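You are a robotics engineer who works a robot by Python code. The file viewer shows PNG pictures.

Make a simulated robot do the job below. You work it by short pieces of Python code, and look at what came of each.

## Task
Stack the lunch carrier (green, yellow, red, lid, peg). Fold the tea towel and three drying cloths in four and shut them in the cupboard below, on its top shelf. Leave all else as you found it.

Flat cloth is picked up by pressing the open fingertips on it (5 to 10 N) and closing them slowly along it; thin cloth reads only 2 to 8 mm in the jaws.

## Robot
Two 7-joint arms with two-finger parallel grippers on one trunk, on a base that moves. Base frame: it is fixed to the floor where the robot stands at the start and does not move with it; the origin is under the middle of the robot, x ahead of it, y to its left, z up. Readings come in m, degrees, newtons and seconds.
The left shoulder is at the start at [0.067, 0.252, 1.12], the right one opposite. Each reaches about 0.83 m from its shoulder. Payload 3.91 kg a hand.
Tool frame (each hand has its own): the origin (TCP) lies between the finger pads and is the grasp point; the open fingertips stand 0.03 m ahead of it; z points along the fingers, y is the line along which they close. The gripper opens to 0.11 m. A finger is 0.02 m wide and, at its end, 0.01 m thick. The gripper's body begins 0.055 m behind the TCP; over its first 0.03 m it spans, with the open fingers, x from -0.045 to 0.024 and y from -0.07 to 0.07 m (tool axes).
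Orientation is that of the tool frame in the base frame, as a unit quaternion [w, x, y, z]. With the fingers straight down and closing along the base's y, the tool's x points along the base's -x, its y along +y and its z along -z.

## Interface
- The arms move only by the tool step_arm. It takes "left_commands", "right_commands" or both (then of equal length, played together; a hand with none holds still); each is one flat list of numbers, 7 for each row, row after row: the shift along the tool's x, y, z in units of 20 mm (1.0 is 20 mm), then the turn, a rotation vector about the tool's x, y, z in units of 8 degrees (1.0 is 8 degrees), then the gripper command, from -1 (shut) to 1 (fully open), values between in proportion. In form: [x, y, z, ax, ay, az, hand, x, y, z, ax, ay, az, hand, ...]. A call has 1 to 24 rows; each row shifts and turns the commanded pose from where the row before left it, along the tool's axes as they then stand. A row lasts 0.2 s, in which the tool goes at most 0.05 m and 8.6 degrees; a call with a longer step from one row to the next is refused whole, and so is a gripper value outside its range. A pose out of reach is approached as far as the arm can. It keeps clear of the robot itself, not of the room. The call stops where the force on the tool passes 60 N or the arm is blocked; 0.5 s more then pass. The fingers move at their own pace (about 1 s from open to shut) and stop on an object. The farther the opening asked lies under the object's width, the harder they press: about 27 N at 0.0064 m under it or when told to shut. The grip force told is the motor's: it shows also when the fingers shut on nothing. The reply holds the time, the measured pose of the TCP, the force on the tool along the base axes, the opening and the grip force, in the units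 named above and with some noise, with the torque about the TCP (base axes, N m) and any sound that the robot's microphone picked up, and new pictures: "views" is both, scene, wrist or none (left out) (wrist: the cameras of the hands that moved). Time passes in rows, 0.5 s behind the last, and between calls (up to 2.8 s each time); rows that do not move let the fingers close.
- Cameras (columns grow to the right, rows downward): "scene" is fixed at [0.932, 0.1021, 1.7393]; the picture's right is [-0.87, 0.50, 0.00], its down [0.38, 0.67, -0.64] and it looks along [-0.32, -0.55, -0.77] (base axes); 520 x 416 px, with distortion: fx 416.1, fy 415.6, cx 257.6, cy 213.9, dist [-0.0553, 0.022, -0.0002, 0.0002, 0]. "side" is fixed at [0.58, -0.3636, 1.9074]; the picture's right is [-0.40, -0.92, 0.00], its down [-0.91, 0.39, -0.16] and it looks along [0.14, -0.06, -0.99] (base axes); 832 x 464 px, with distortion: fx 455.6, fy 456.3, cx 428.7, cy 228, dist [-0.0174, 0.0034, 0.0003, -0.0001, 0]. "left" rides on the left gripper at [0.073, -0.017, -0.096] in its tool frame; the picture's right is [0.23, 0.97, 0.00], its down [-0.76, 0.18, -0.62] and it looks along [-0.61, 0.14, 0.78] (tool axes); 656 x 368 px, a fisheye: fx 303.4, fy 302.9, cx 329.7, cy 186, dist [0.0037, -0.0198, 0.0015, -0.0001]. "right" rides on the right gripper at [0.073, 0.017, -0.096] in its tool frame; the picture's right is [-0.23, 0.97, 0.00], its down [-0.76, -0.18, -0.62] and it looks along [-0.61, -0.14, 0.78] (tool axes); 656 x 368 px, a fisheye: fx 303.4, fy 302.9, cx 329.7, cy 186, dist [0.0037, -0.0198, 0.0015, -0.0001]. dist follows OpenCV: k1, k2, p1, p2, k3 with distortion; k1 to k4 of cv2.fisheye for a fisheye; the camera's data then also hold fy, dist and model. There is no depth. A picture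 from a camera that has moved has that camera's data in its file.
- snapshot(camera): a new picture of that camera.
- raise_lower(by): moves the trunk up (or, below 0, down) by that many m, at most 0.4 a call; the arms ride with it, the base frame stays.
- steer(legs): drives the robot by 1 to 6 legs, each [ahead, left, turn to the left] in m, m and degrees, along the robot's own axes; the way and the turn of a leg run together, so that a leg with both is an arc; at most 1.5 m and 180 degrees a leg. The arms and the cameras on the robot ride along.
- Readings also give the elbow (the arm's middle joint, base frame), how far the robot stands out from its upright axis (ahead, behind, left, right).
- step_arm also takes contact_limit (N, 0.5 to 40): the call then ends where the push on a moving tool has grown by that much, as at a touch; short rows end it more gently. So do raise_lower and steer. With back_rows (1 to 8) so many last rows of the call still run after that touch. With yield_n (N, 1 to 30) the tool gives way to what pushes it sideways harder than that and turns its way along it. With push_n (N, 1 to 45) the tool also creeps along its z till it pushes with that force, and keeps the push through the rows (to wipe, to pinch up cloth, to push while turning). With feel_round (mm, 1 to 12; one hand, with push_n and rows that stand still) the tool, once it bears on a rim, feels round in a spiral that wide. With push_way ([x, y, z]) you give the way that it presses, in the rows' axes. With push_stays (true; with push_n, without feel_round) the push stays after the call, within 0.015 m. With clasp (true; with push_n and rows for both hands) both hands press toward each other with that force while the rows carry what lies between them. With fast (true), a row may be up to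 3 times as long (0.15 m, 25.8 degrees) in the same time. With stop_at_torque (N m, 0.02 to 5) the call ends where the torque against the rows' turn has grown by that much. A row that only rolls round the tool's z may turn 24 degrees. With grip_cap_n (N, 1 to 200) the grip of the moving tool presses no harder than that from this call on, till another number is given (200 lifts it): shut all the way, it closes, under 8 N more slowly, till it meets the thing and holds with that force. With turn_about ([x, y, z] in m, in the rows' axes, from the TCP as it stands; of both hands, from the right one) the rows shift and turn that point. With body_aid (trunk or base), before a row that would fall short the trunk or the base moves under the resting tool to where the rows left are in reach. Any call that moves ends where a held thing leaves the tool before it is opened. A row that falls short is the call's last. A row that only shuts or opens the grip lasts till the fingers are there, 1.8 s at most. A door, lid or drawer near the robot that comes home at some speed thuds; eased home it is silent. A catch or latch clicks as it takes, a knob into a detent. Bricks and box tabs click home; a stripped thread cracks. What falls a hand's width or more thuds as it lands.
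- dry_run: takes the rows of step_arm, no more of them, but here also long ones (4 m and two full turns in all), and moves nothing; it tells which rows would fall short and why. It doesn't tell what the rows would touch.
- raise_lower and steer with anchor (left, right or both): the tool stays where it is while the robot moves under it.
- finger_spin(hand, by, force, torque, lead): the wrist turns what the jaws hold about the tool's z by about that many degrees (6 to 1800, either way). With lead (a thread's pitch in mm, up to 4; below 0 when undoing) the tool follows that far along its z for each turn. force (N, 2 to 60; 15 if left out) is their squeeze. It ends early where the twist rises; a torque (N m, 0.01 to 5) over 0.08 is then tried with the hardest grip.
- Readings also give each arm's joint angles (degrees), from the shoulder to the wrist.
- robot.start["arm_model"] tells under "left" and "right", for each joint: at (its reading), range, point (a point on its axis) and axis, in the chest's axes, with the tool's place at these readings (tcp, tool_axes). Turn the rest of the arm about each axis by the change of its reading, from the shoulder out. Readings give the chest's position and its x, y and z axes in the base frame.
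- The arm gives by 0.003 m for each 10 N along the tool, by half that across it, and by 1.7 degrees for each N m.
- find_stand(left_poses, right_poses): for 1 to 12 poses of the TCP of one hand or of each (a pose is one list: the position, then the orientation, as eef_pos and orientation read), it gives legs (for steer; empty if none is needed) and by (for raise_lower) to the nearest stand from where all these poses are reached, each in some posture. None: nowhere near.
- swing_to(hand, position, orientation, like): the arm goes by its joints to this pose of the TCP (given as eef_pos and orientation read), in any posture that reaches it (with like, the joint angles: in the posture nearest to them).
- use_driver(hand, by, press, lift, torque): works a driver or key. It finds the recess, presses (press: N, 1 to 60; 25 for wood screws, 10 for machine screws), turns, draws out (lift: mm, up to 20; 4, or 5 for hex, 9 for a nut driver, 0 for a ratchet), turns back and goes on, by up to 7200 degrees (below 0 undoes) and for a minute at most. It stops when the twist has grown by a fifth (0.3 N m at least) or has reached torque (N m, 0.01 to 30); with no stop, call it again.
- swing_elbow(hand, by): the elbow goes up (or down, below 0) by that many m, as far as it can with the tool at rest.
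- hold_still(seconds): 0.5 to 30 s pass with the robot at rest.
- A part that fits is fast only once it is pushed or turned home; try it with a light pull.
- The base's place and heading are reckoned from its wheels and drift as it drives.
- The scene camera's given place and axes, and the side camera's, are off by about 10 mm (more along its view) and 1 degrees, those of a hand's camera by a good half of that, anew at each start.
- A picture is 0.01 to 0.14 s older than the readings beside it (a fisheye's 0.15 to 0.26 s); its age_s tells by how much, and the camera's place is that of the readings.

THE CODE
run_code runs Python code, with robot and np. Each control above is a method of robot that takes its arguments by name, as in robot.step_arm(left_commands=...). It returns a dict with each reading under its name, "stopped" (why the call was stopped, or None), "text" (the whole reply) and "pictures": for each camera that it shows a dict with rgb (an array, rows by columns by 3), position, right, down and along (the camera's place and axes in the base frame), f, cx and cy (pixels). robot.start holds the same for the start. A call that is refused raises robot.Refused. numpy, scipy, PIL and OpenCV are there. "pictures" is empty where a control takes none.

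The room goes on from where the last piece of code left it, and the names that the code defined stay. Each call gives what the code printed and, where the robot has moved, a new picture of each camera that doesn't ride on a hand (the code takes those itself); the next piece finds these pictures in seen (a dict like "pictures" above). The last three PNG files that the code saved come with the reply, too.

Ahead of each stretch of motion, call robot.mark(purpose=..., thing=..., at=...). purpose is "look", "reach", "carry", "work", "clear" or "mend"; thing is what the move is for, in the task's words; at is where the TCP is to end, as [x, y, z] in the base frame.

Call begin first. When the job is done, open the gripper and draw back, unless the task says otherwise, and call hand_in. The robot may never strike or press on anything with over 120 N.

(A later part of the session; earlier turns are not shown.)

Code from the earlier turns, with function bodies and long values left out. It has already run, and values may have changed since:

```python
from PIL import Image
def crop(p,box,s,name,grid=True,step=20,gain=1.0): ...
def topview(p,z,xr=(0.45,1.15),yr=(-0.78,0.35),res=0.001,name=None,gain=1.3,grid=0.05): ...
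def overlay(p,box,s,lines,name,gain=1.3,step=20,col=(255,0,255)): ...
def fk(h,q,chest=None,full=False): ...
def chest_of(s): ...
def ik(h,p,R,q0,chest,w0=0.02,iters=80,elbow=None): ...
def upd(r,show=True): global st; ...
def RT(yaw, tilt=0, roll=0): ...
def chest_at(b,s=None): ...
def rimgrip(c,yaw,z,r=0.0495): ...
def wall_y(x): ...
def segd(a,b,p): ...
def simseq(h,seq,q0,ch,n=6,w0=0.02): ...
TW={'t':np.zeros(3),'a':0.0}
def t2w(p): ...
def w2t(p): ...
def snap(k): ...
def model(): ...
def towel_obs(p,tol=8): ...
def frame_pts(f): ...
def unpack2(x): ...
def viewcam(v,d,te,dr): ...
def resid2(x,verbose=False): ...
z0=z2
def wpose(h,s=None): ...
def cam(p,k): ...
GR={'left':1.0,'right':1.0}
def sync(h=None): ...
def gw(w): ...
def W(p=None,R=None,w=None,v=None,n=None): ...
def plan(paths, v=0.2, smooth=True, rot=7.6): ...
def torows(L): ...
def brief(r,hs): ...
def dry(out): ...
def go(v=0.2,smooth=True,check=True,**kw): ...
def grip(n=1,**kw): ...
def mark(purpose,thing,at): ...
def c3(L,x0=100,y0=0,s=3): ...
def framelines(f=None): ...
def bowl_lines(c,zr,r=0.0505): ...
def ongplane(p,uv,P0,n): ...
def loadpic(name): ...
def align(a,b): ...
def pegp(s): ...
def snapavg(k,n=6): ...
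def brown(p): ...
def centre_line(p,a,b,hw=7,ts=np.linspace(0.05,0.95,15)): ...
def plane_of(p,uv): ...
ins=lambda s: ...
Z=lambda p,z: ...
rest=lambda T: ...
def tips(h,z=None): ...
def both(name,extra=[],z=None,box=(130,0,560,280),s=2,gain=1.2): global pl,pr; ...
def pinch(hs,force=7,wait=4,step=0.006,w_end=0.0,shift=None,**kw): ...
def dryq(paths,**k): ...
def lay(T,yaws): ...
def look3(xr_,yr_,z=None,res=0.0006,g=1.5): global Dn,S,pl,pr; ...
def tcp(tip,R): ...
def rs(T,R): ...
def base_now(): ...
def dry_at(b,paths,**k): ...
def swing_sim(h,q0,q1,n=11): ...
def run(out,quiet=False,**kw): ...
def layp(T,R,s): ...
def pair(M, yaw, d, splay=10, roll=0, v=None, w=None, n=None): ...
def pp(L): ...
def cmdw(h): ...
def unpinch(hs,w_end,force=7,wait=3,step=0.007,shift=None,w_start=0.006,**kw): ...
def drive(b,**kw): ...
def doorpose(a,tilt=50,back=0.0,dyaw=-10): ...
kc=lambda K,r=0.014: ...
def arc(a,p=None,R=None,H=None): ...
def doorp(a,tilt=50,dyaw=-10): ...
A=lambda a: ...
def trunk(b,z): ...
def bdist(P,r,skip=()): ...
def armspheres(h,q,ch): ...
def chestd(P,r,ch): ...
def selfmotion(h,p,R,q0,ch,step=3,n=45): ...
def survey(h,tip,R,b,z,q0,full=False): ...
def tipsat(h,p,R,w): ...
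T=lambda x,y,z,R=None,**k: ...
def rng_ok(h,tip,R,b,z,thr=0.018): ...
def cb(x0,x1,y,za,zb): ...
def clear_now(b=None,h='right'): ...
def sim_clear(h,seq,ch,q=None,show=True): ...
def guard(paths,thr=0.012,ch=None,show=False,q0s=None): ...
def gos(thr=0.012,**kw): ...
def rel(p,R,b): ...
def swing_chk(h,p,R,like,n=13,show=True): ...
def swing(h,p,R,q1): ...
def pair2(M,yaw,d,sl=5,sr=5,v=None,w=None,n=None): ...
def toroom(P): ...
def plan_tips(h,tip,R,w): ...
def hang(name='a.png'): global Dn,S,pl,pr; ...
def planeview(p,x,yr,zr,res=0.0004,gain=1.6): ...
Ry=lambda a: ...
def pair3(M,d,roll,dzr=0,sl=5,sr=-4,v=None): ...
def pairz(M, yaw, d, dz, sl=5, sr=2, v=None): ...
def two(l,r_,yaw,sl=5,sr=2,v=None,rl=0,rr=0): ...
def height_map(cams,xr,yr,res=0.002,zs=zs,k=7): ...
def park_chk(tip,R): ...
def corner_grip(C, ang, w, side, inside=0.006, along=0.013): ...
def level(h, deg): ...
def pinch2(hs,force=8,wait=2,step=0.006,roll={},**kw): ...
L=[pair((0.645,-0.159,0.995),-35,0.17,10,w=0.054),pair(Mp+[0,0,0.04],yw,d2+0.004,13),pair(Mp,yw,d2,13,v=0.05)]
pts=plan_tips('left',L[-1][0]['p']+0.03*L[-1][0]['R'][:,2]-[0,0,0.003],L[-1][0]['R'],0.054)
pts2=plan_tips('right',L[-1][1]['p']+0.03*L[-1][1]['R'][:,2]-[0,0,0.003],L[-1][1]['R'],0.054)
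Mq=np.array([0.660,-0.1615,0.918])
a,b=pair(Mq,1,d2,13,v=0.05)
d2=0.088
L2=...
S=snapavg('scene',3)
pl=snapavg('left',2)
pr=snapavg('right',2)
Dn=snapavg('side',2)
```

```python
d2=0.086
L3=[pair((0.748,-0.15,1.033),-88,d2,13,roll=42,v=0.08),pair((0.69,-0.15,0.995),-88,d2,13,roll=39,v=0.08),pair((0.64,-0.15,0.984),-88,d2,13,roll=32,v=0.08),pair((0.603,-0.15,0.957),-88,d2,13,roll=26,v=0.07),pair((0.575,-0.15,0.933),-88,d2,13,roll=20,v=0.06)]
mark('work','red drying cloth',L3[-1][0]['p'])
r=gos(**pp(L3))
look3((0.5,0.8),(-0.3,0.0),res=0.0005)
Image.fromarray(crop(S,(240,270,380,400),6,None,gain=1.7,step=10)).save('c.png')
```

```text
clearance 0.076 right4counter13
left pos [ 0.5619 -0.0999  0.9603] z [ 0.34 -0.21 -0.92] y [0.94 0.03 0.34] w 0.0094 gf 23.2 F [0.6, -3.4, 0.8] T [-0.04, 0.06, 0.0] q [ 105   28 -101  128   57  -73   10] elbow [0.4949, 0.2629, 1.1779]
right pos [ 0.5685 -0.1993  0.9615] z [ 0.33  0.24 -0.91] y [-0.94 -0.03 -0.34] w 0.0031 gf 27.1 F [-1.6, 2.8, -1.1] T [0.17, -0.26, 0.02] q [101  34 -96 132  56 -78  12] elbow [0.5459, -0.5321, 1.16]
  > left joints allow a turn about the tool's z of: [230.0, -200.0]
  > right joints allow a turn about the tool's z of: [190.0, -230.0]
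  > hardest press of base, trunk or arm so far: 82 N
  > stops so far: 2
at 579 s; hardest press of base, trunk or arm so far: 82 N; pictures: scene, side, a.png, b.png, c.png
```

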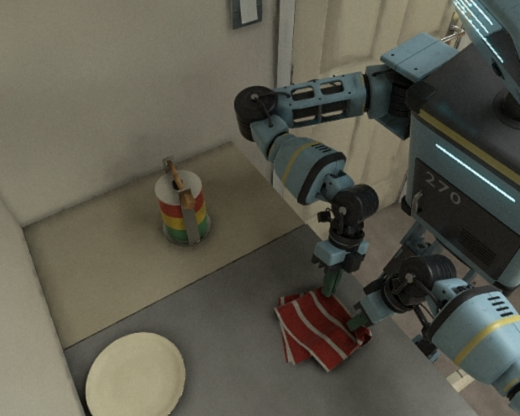

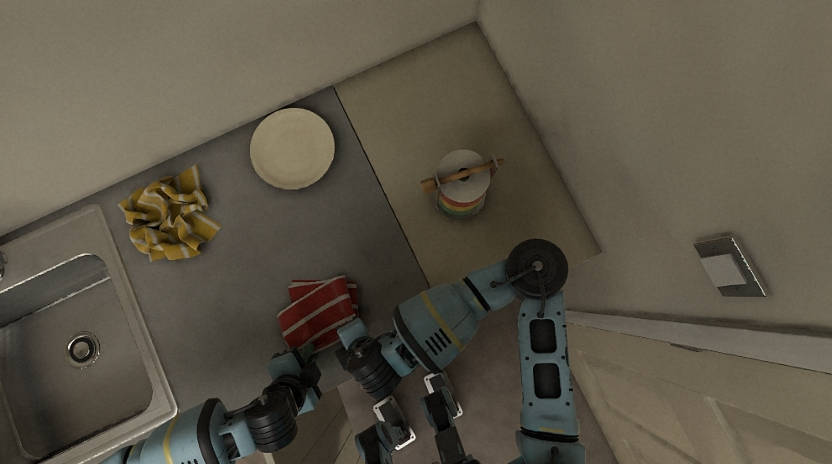

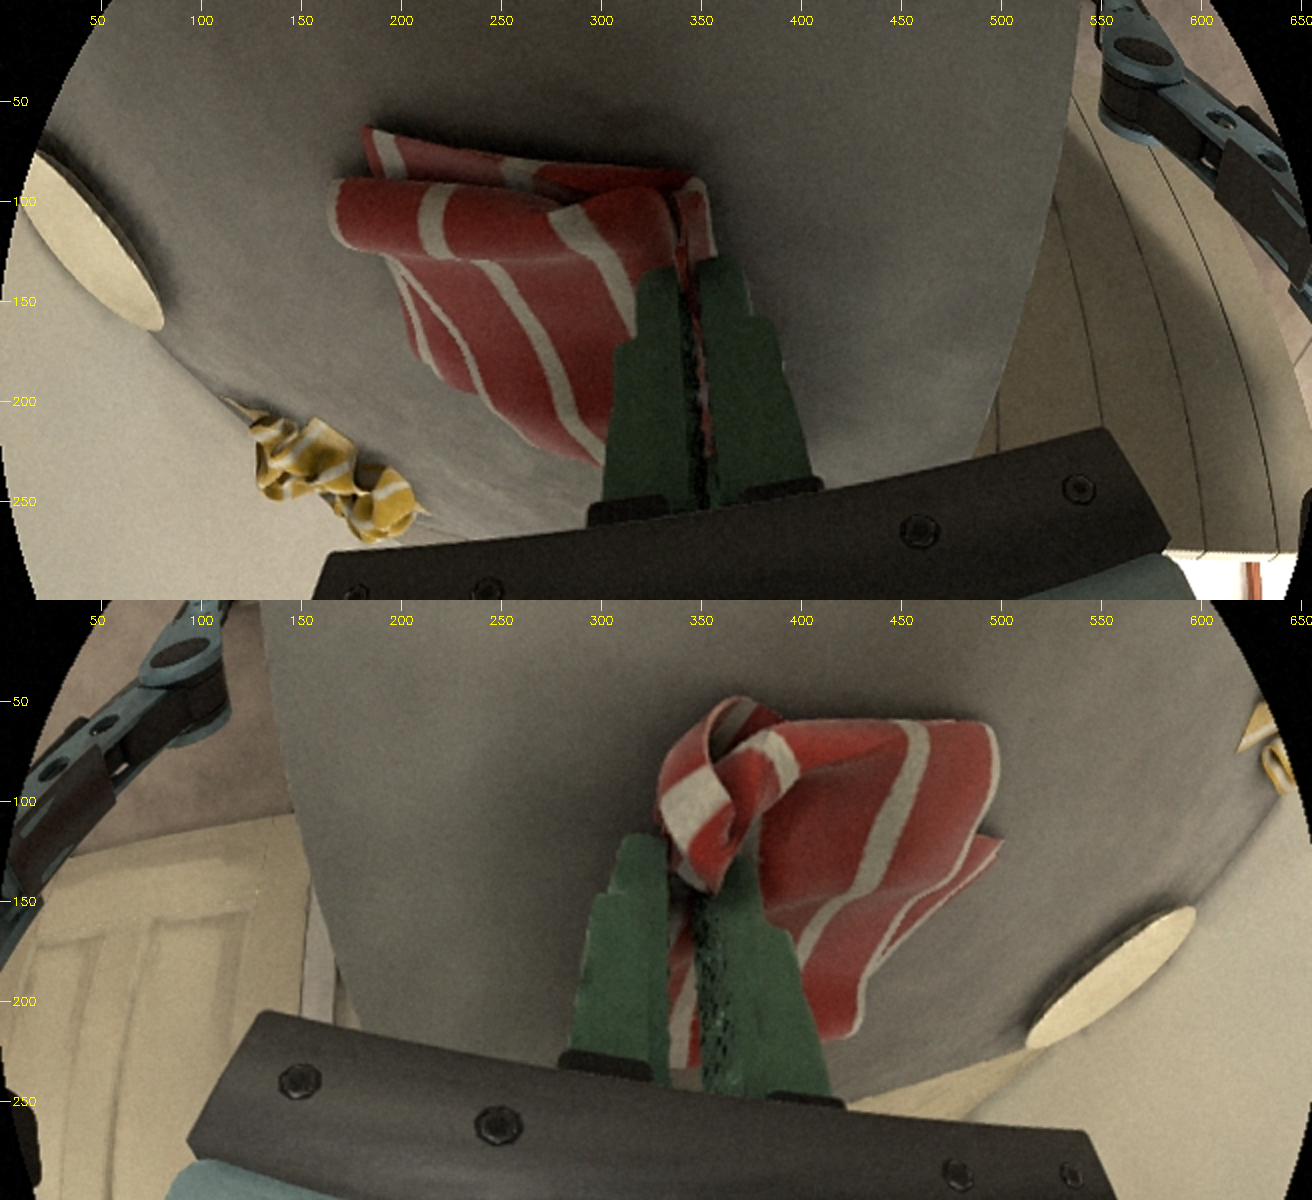

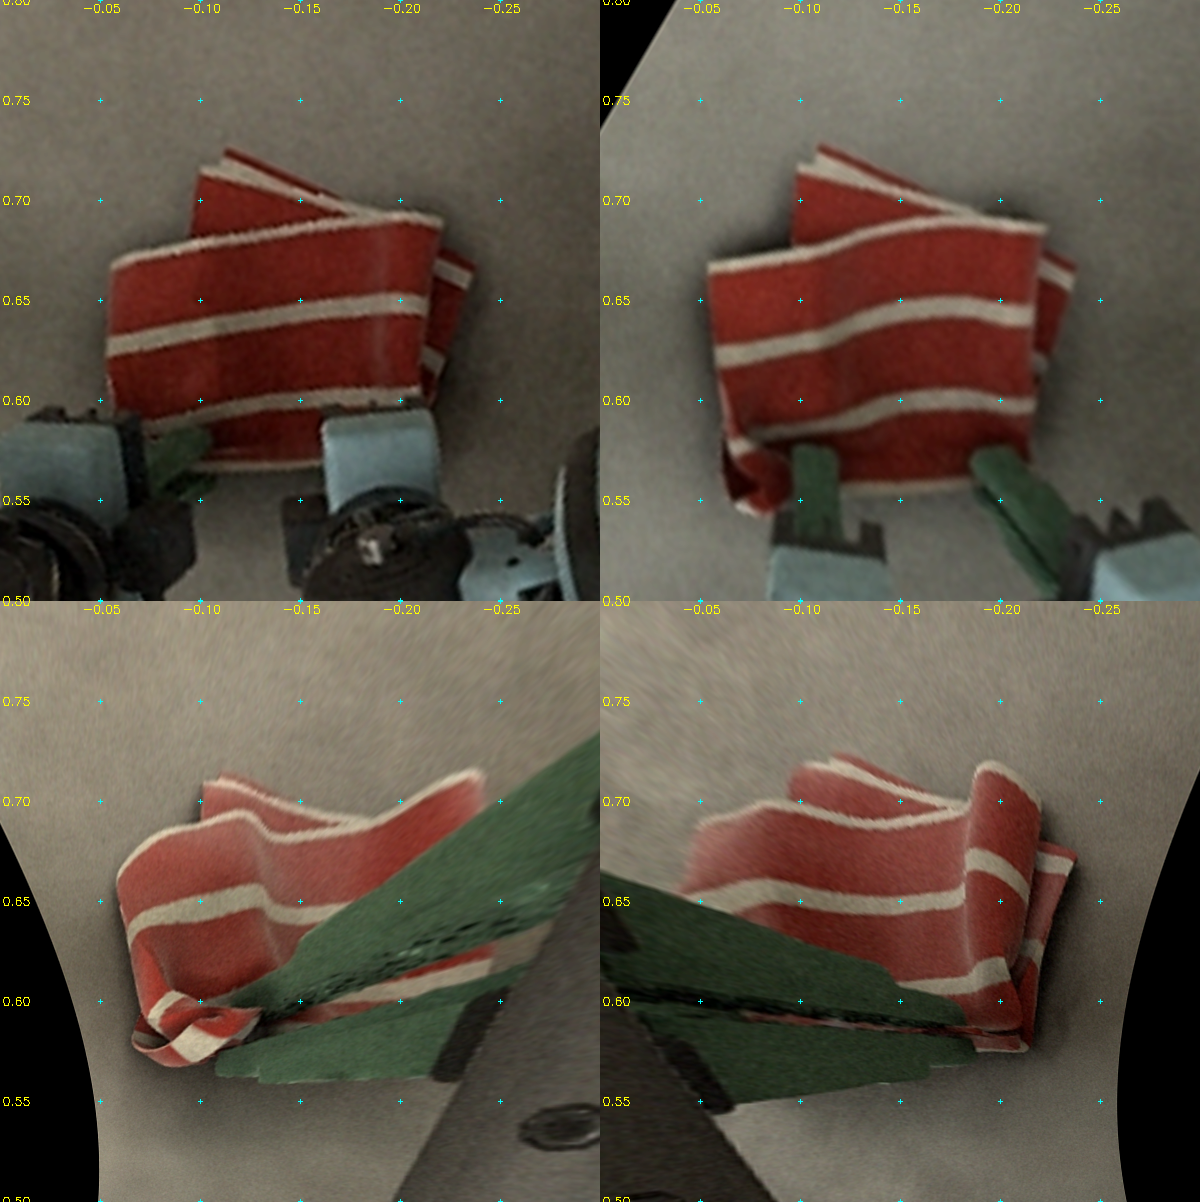

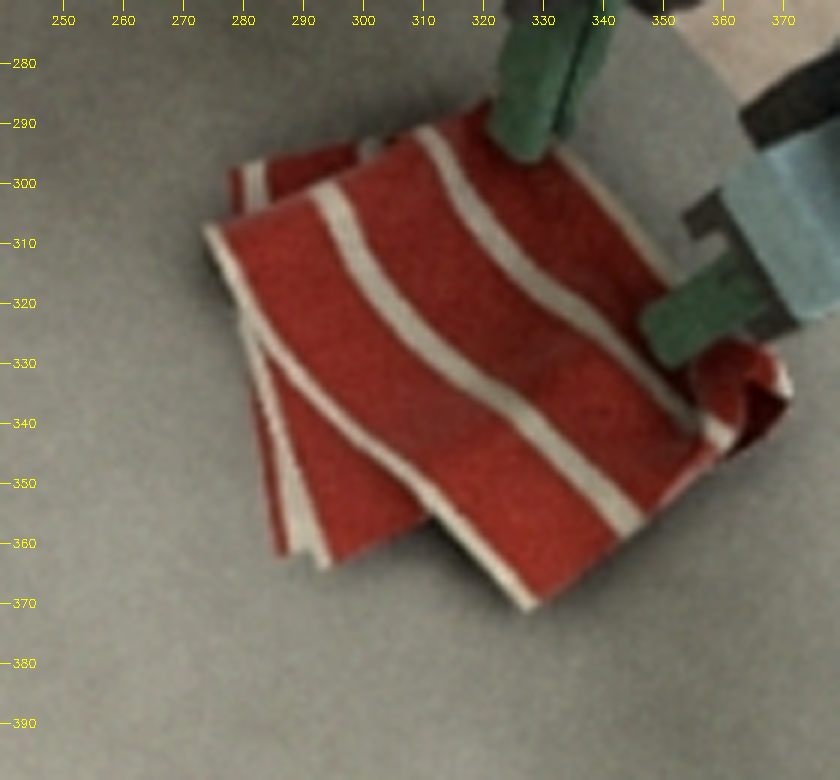

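```python
import inspect
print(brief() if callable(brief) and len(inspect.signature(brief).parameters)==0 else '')
look3((0.5,0.85),(-0.33,0.05),0.912,0.0006)
```

```text
at 579 s; hardest press of base, trunk or arm so far: 82 N; pictures: a.png, b.png
```

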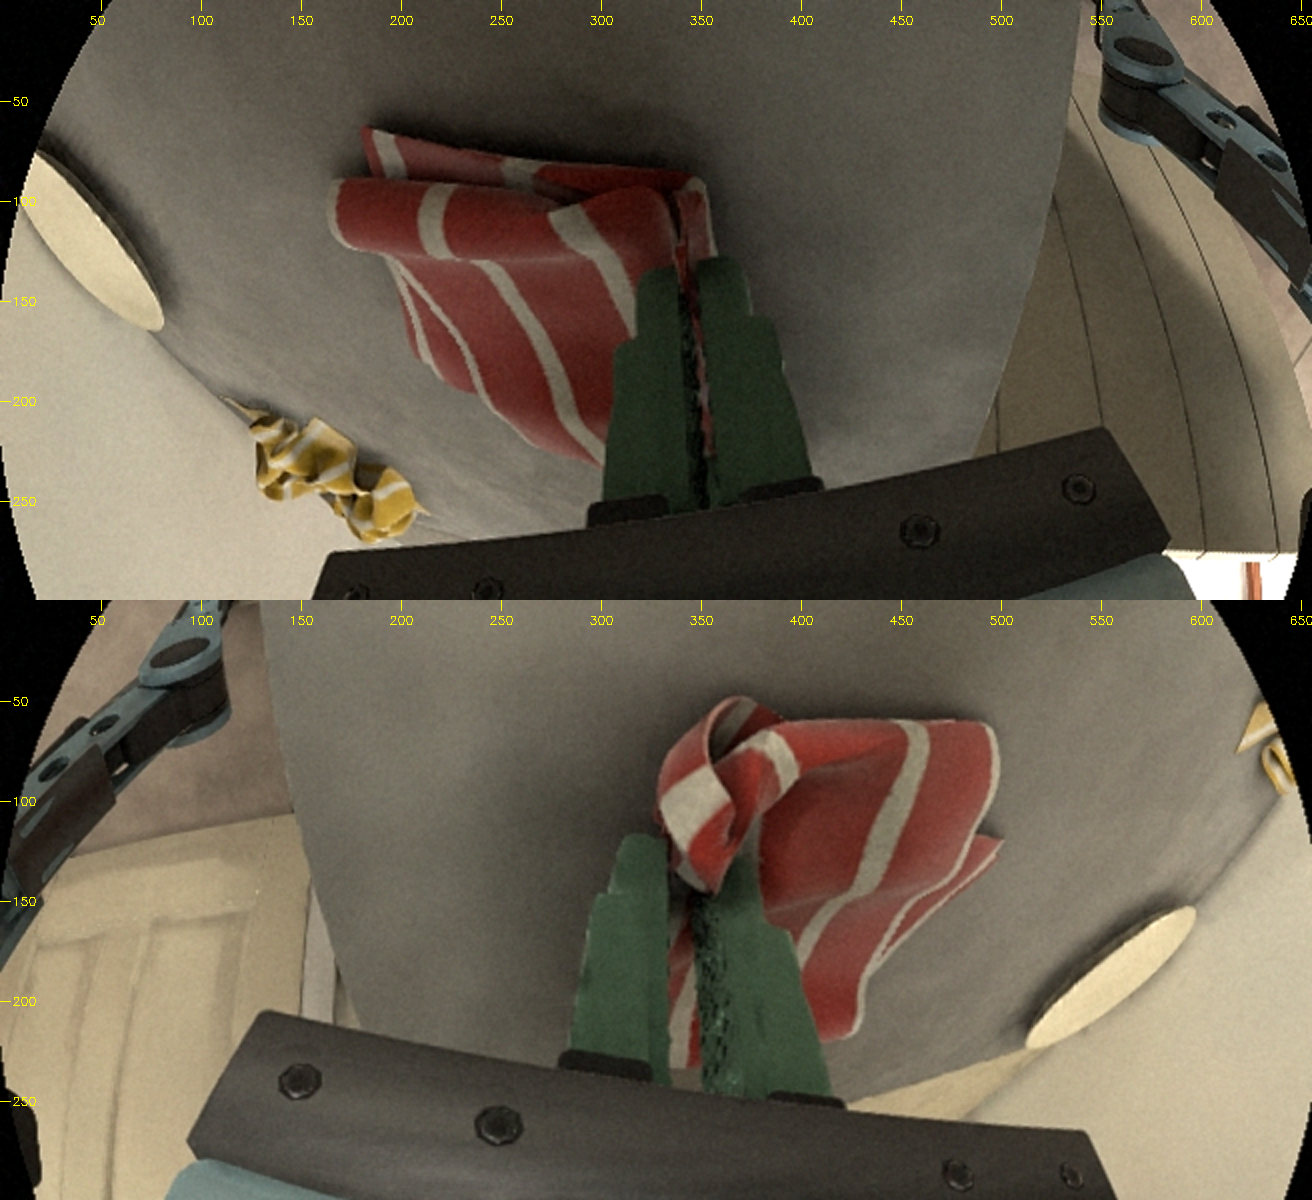

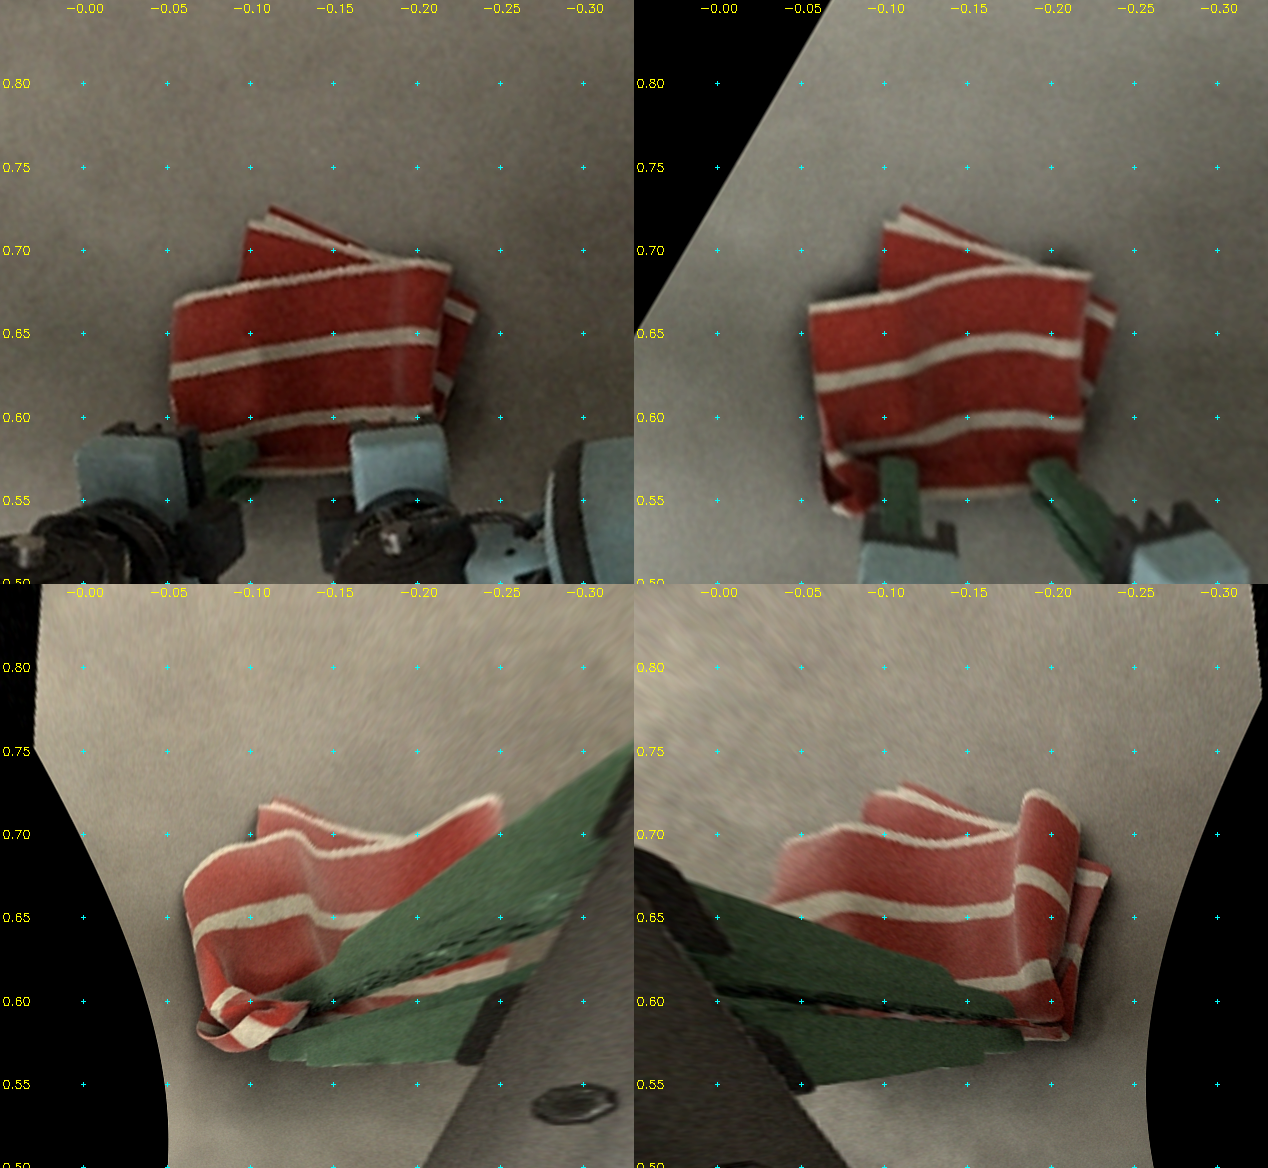

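```python
print(TW, GR)
for h in ('left','right'):
    p,R=wpose(h); print(h,p.round(4),(p+0.03*R[:,2]).round(4),R.round(2).tolist())
```

```text
{'t': array([ 0.0039, -0.0157,  0.    ]), 'a': -0.1696837061130644} {'left': -1.0, 'right': -1.0}
left [ 0.5619 -0.0999  0.9603] [ 0.5721 -0.1063  0.9328] [[0.05, 0.94, 0.34], [0.98, 0.03, -0.21], [-0.21, 0.34, -0.92]]
right [ 0.5685 -0.1993  0.9615] [ 0.5783 -0.1921  0.9341] [[0.11, -0.94, 0.33], [-0.97, -0.03, 0.24], [-0.21, -0.34, -0.91]]
at 579 s; hardest press of base, trunk or arm so far: 82 N; pictures: none, as the robot has not moved
```

```python
pL,RL_=wpose('left'); tip=pL+0.03*RL_[:,2]
Rc=RT(-90+5,12)
mark('mend','red cloth, top half of the second fold',tcp((0.642,-0.064,0.965),Rc))
r=gos(left=[W(pL+np.array([0,0,0.002]),RL_,0.034,n=4),W(pL+np.array([0.002,0,0.035]),RL_,0.038,v=0.08),T(0.642,-0.064,0.972,Rc,w=0.040)],v=0.12)
look3((0.5,0.78),(-0.29,0.0),0.914,0.0005)
```

```text
clearance 0.076 left0counter14
left pos [ 0.64   -0.0569  1.0006] z [ 0.02 -0.2  -0.98] y [ 1.    0.08 -0.  ] w 0.0384 gf 0.1 F [0.2, -0.5, -0.3] T [0.04, 0.03, 0.0] q [109  30 -93 103  93 -76 -17] elbow [0.4911, 0.273, 1.2012]
  > left joints allow a turn about the tool's z of: [150.0, -190.0]
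  > hardest press of base, trunk or arm so far: 82 N
  > stops so far: 2
at 582 s; hardest press of base, trunk or arm so far: 82 N; pictures: scene, side, a.png, b.png
```

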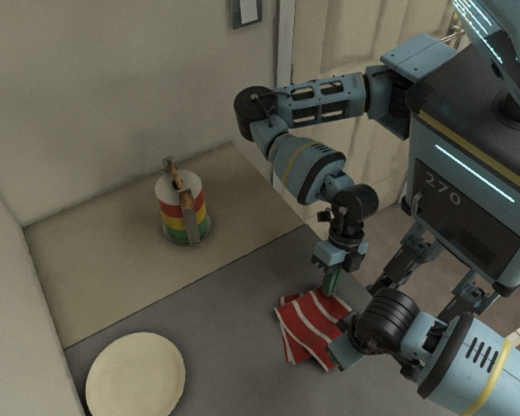

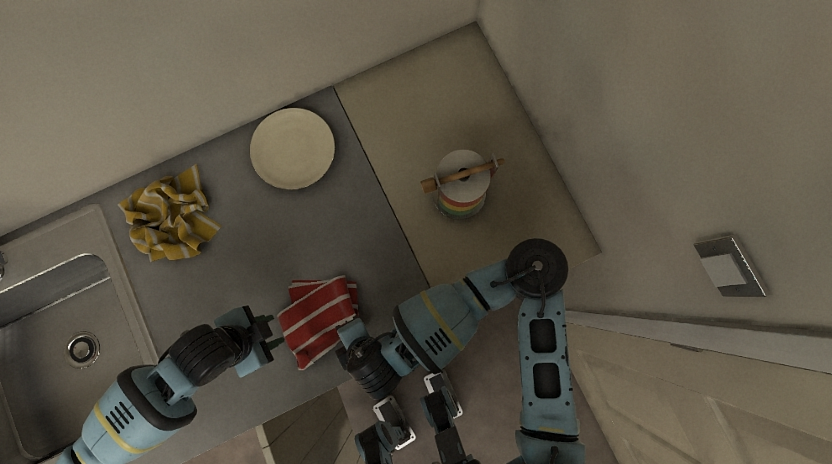

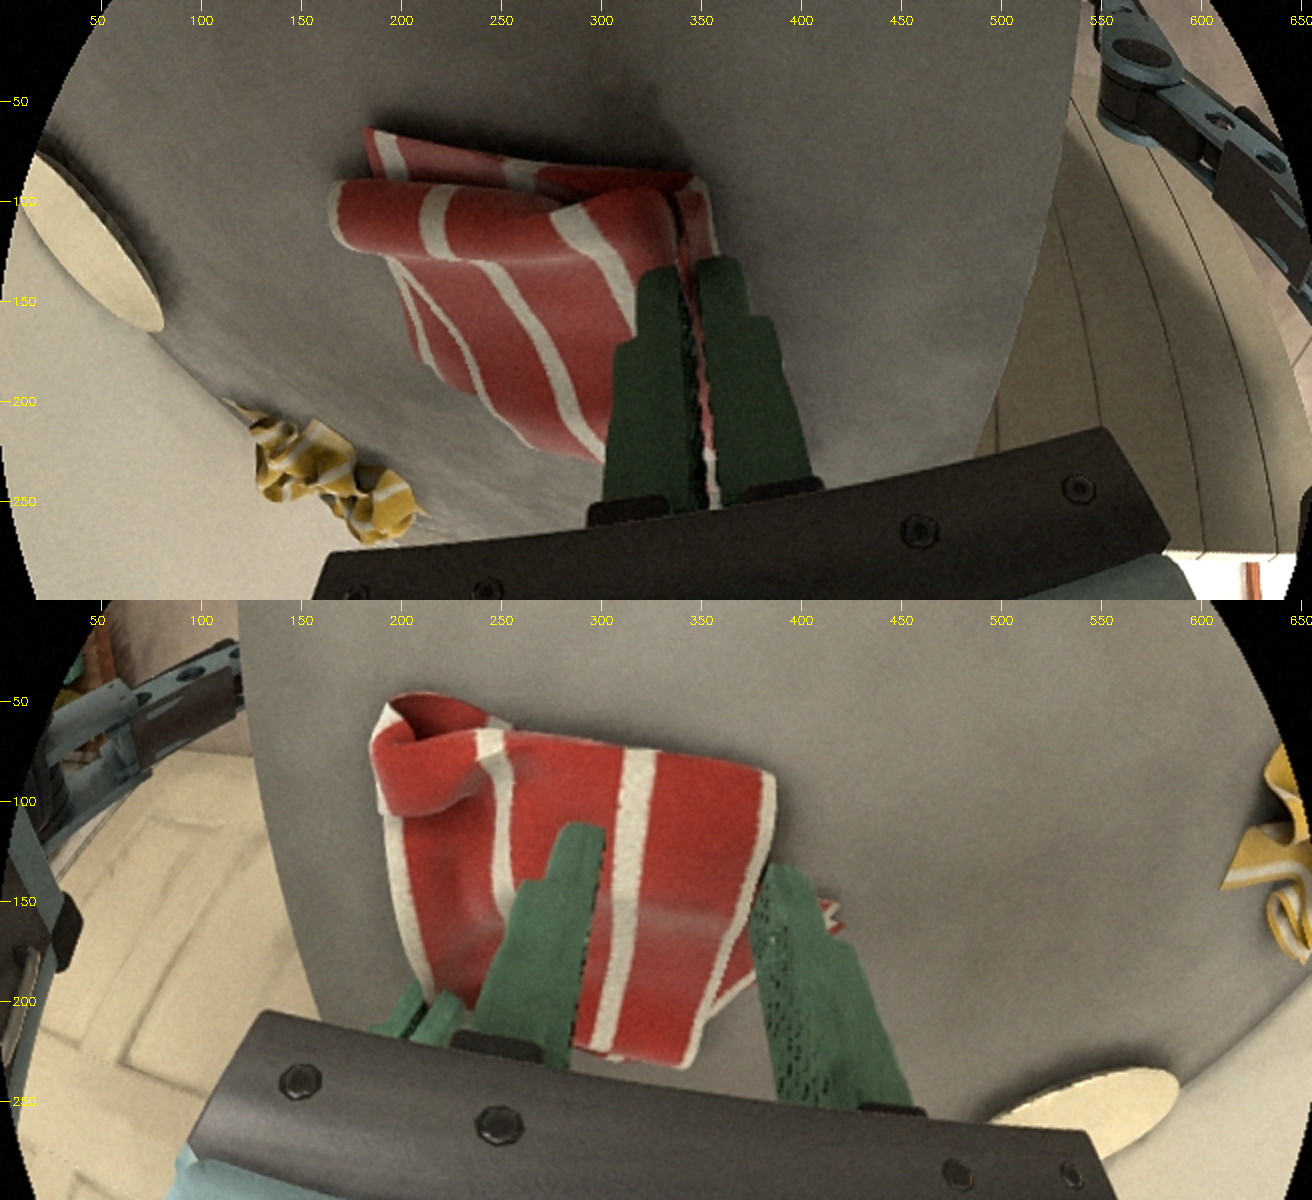

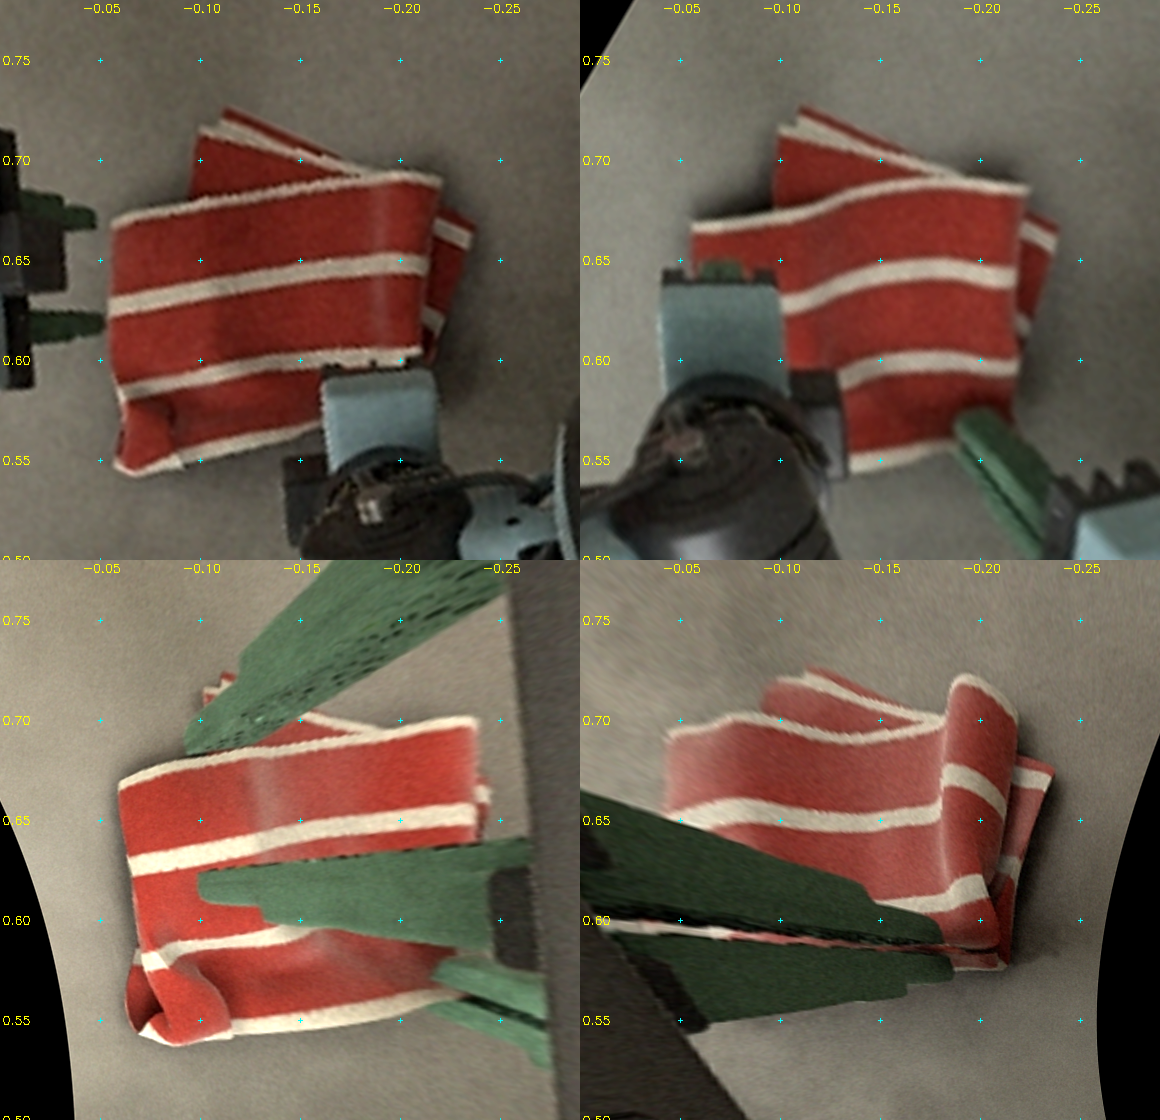

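```python
pl=snapavg('left',6); pr=snapavg('right',6); S=snapavg('scene',6); Dn=snapavg('side',6)
Image.fromarray(crop(pl,(175,35,435,245),5,None,gain=1.15)).save('a.png')
a=crop(pr,(155,50,365,245),4,None,gain=1.6); b=crop(S,(265,280,362,377),8,None,gain=1.7)
h=min(a.shape[0],b.shape[0]); Image.fromarray(np.hstack([a[:h],b[:h]])).save('b.png')
```

```text
at 582 s; hardest press of base, trunk or arm so far: 82 N; pictures: a.png, b.png
```

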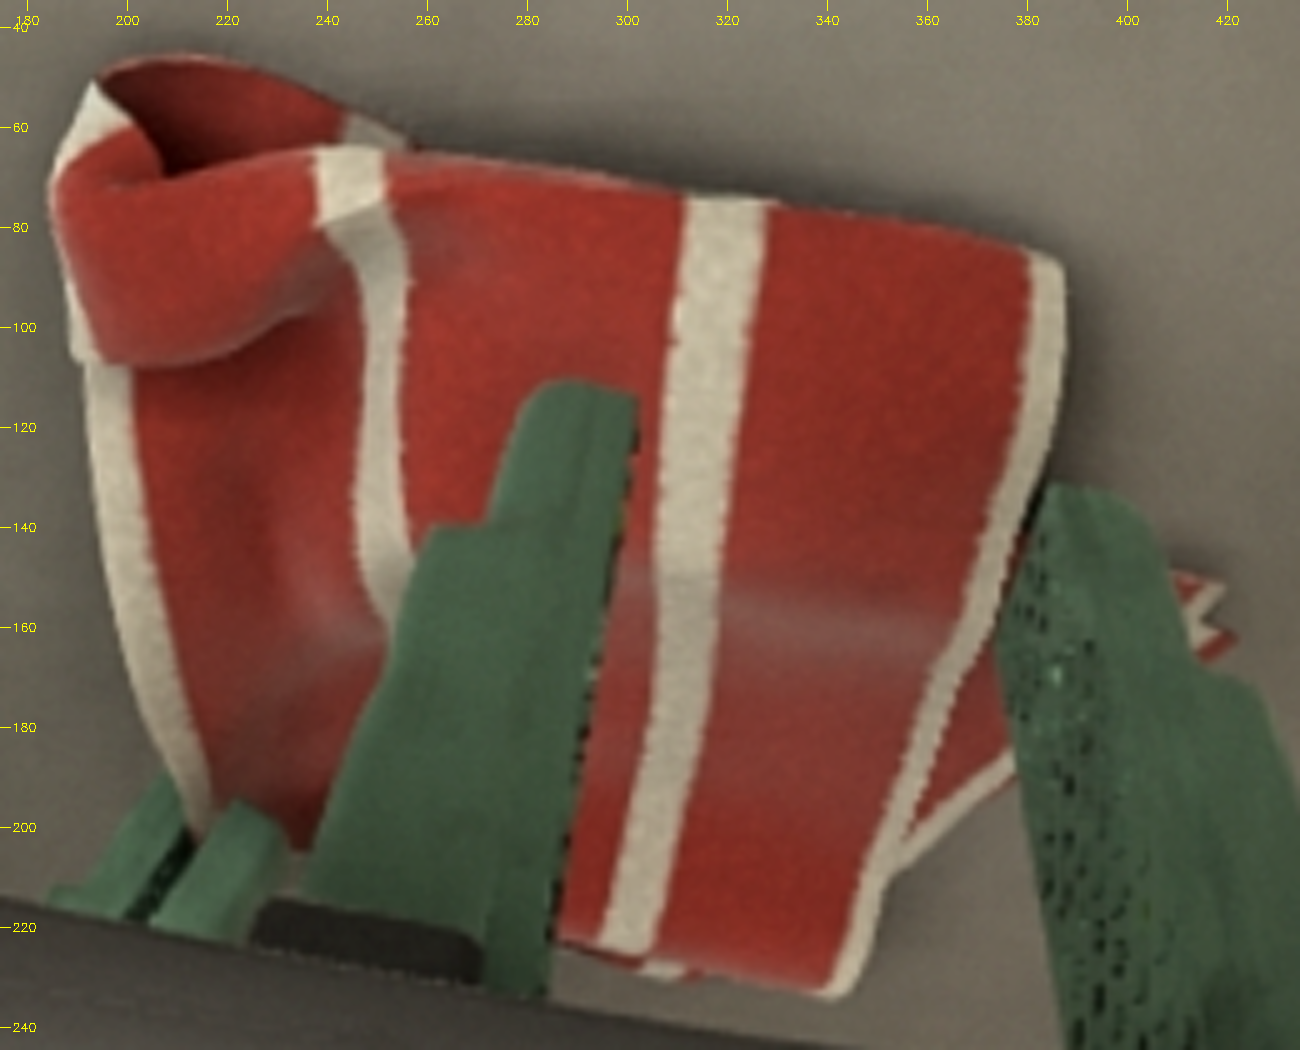

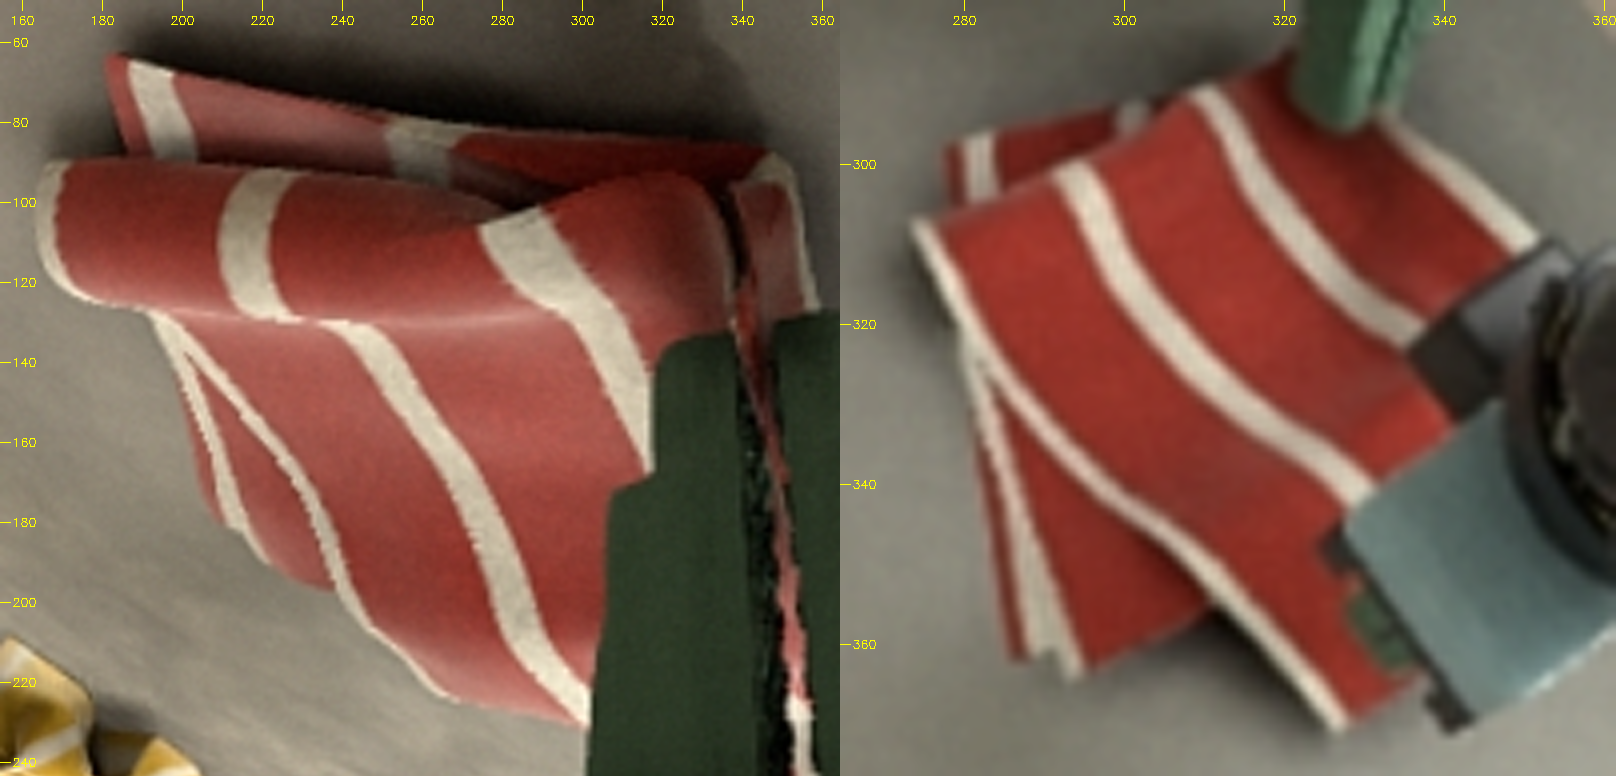

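```python
Rc=RT(-90-6,6); tipc=np.array([0.640,-0.066,0.915])
ov=overlay(pl,(175,35,435,245),4,plan_tips('left',tipc,Rc,0.039),'c.png',gain=1.15)
mark('mend','red cloth, loose corner of the top layer',tcp(tipc,Rc))
r=gos(left=[T(0.640,-0.066,0.945,Rc,w=0.040),T(0.640,-0.066,0.924,Rc,w=0.040,v=0.06)],v=0.1)
pl=snapavg('left',2)
overlay(pl,(200,30,460,240),4,plan_tips('left',tipc,Rc,0.039),'a.png',gain=1.15);
```

```text
clearance 0.088 left1counter14
left pos [ 0.6392 -0.0624  0.9529] z [-0.02 -0.1  -0.99] y [ 0.99 -0.1  -0.  ] w 0.0384 gf 0.0 F [0.4, -0.2, -0.3] T [0.01, 0.05, 0.01] q [106  26 -98  99  89 -77 -27] elbow [0.5031, 0.248, 1.1861]
  > left joints allow a turn about the tool's z of: [140.0, -200.0]
  > hardest press of base, trunk or arm so far: 82 N
  > stops so far: 2
at 583 s; hardest press of base, trunk or arm so far: 82 N; pictures: scene, side, c.png, a.png
```

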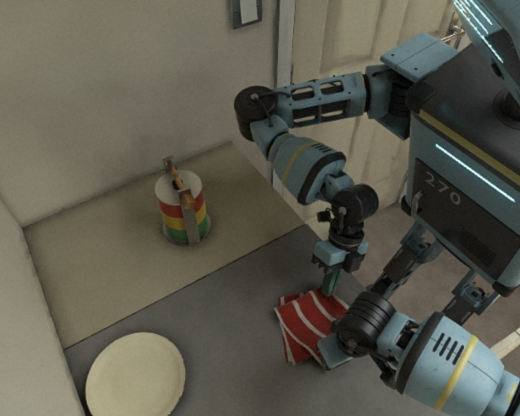

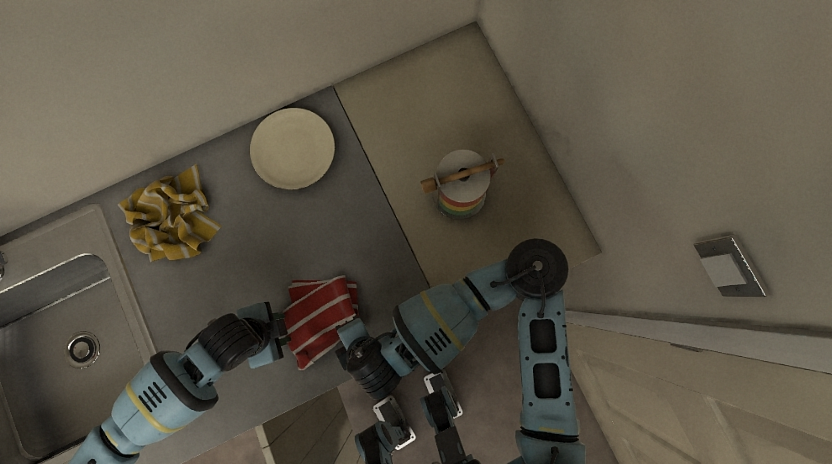

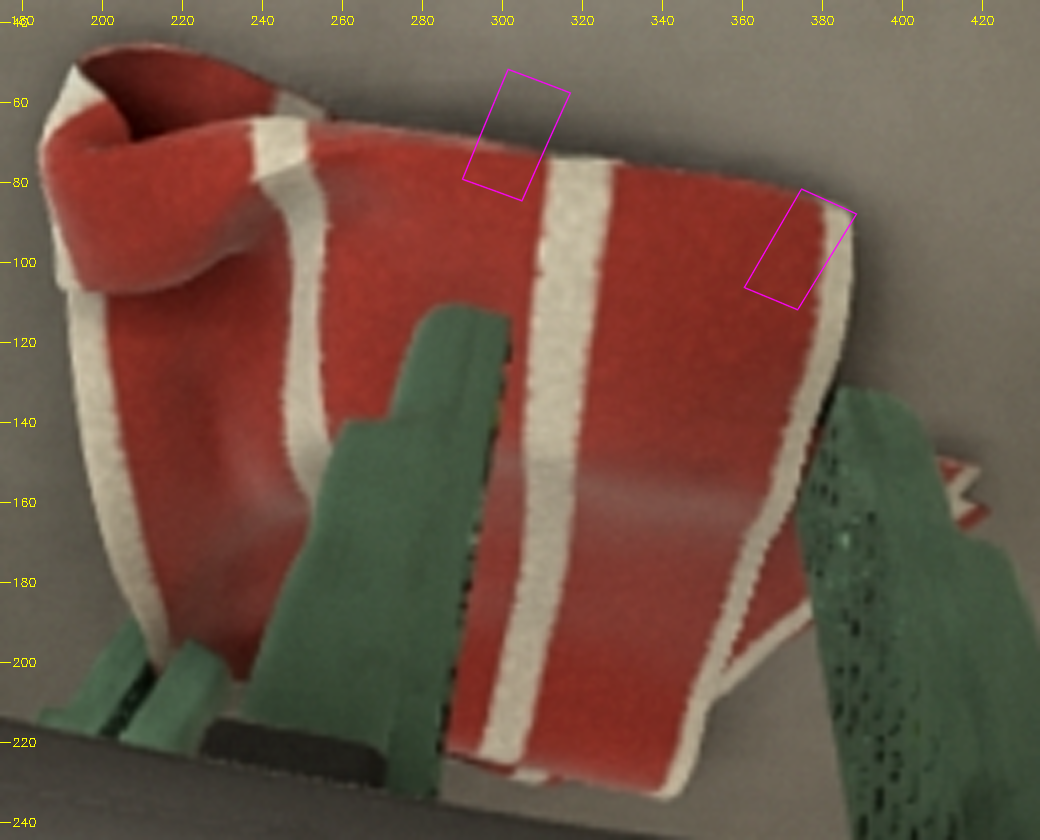

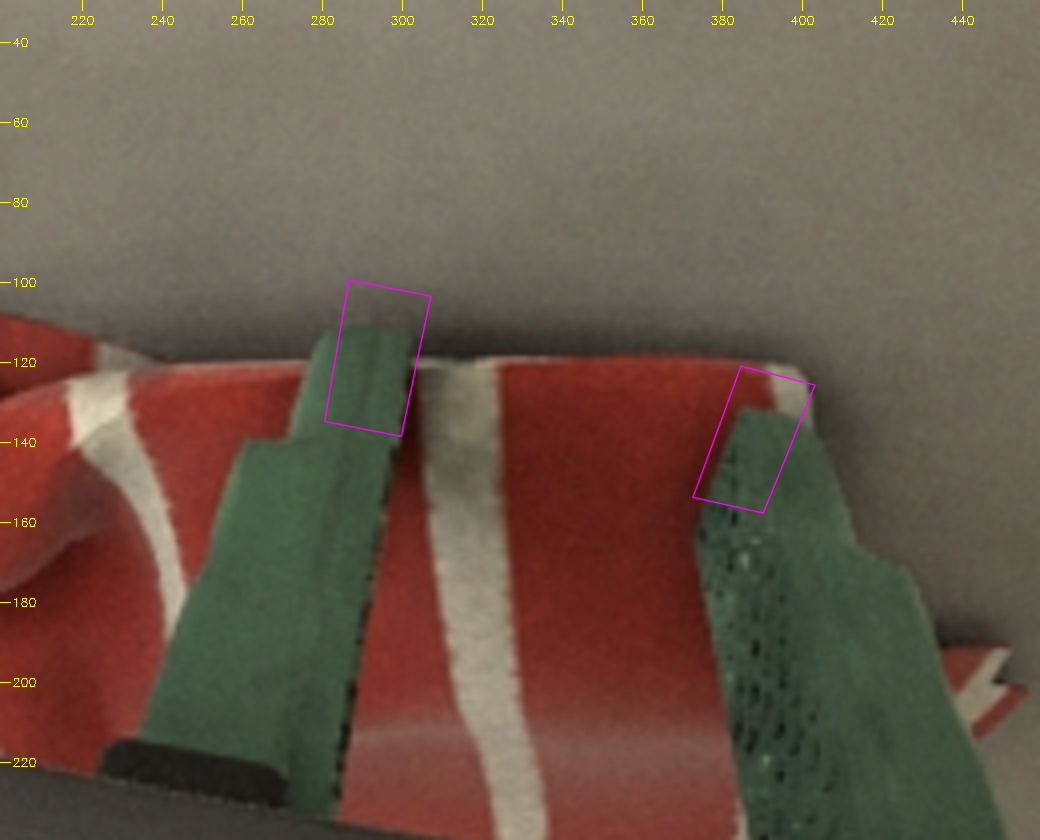

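```python
Rc=RT(-90-3,6)
r=go(left=[T(0.640,-0.068,0.915,Rc,w=0.040,v=0.04)],smooth=False)
r=pinch2(['left'],8,wait=2,step=0.0062,roll={'left':0.6})
Rd=RT(-90-9,8)
mark('mend','red cloth, top layer over the other corners',tcp((0.676,-0.088,0.93),Rd))
r=gos(left=[T(0.641,-0.069,0.940,Rc,v=0.06),T(0.658,-0.079,0.948,RT(-96,7),v=0.06)])
look3((0.5,0.78),(-0.29,0.0),0.914,0.0005)
```

```text
left pos [ 0.6392 -0.0636  0.9439] z [-0.01 -0.1  -0.99] y [ 1.   -0.06 -0.  ] w 0.0384 gf 0.1 F [0.6, -0.3, -0.3] T [0.02, 0.08, 0.0] q [105  25 -98  99  88 -76 -24] elbow [0.5031, 0.247, 1.1809]
  > left joints allow a turn about the tool's z of: [140.0, -190.0]
  > hardest press of base, trunk or arm so far: 82 N
  > stops so far: 2
left pos [ 0.6397 -0.0647  0.9411] z [ 0.01 -0.11 -0.99] y [ 1.   -0.05  0.02] w 0.0069 gf 10.1 F [0.2, 0.1, 9.9] T [0.09, 0.0, 0.0] q [105  25 -98 100  86 -75 -23] elbow [0.5029, 0.2471, 1.1788]
  > left_mean force: [0.67, -0.33, 7.95]
  > right_mean force: [-1.38, -0.25, -1.31]
  > left joints allow a turn about the tool's z of: [140.0, -190.0]
  > hardest press of base, trunk or arm so far: 82 N
  > stops so far: 2
clearance 0.089 left0counter14
left pos [ 0.6575 -0.0753  0.9773] z [-0.02 -0.12 -0.99] y [ 0.99 -0.11 -0.01] w 0.0048 gf 3.8 F [-0.6, -0.7, -0.4] T [0.02, -0.04, 0.0] q [107  23 -94  95  92 -79 -29] elbow [0.5101, 0.2341, 1.192]
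  > left joints allow a turn about the tool's z of: [140.0, -200.0]
  > hardest press of base, trunk or arm so far: 82 N
  > stops so far: 2
at 594 s; hardest press of base, trunk or arm so far: 82 N; pictures: scene, side, a.png, b.png
```

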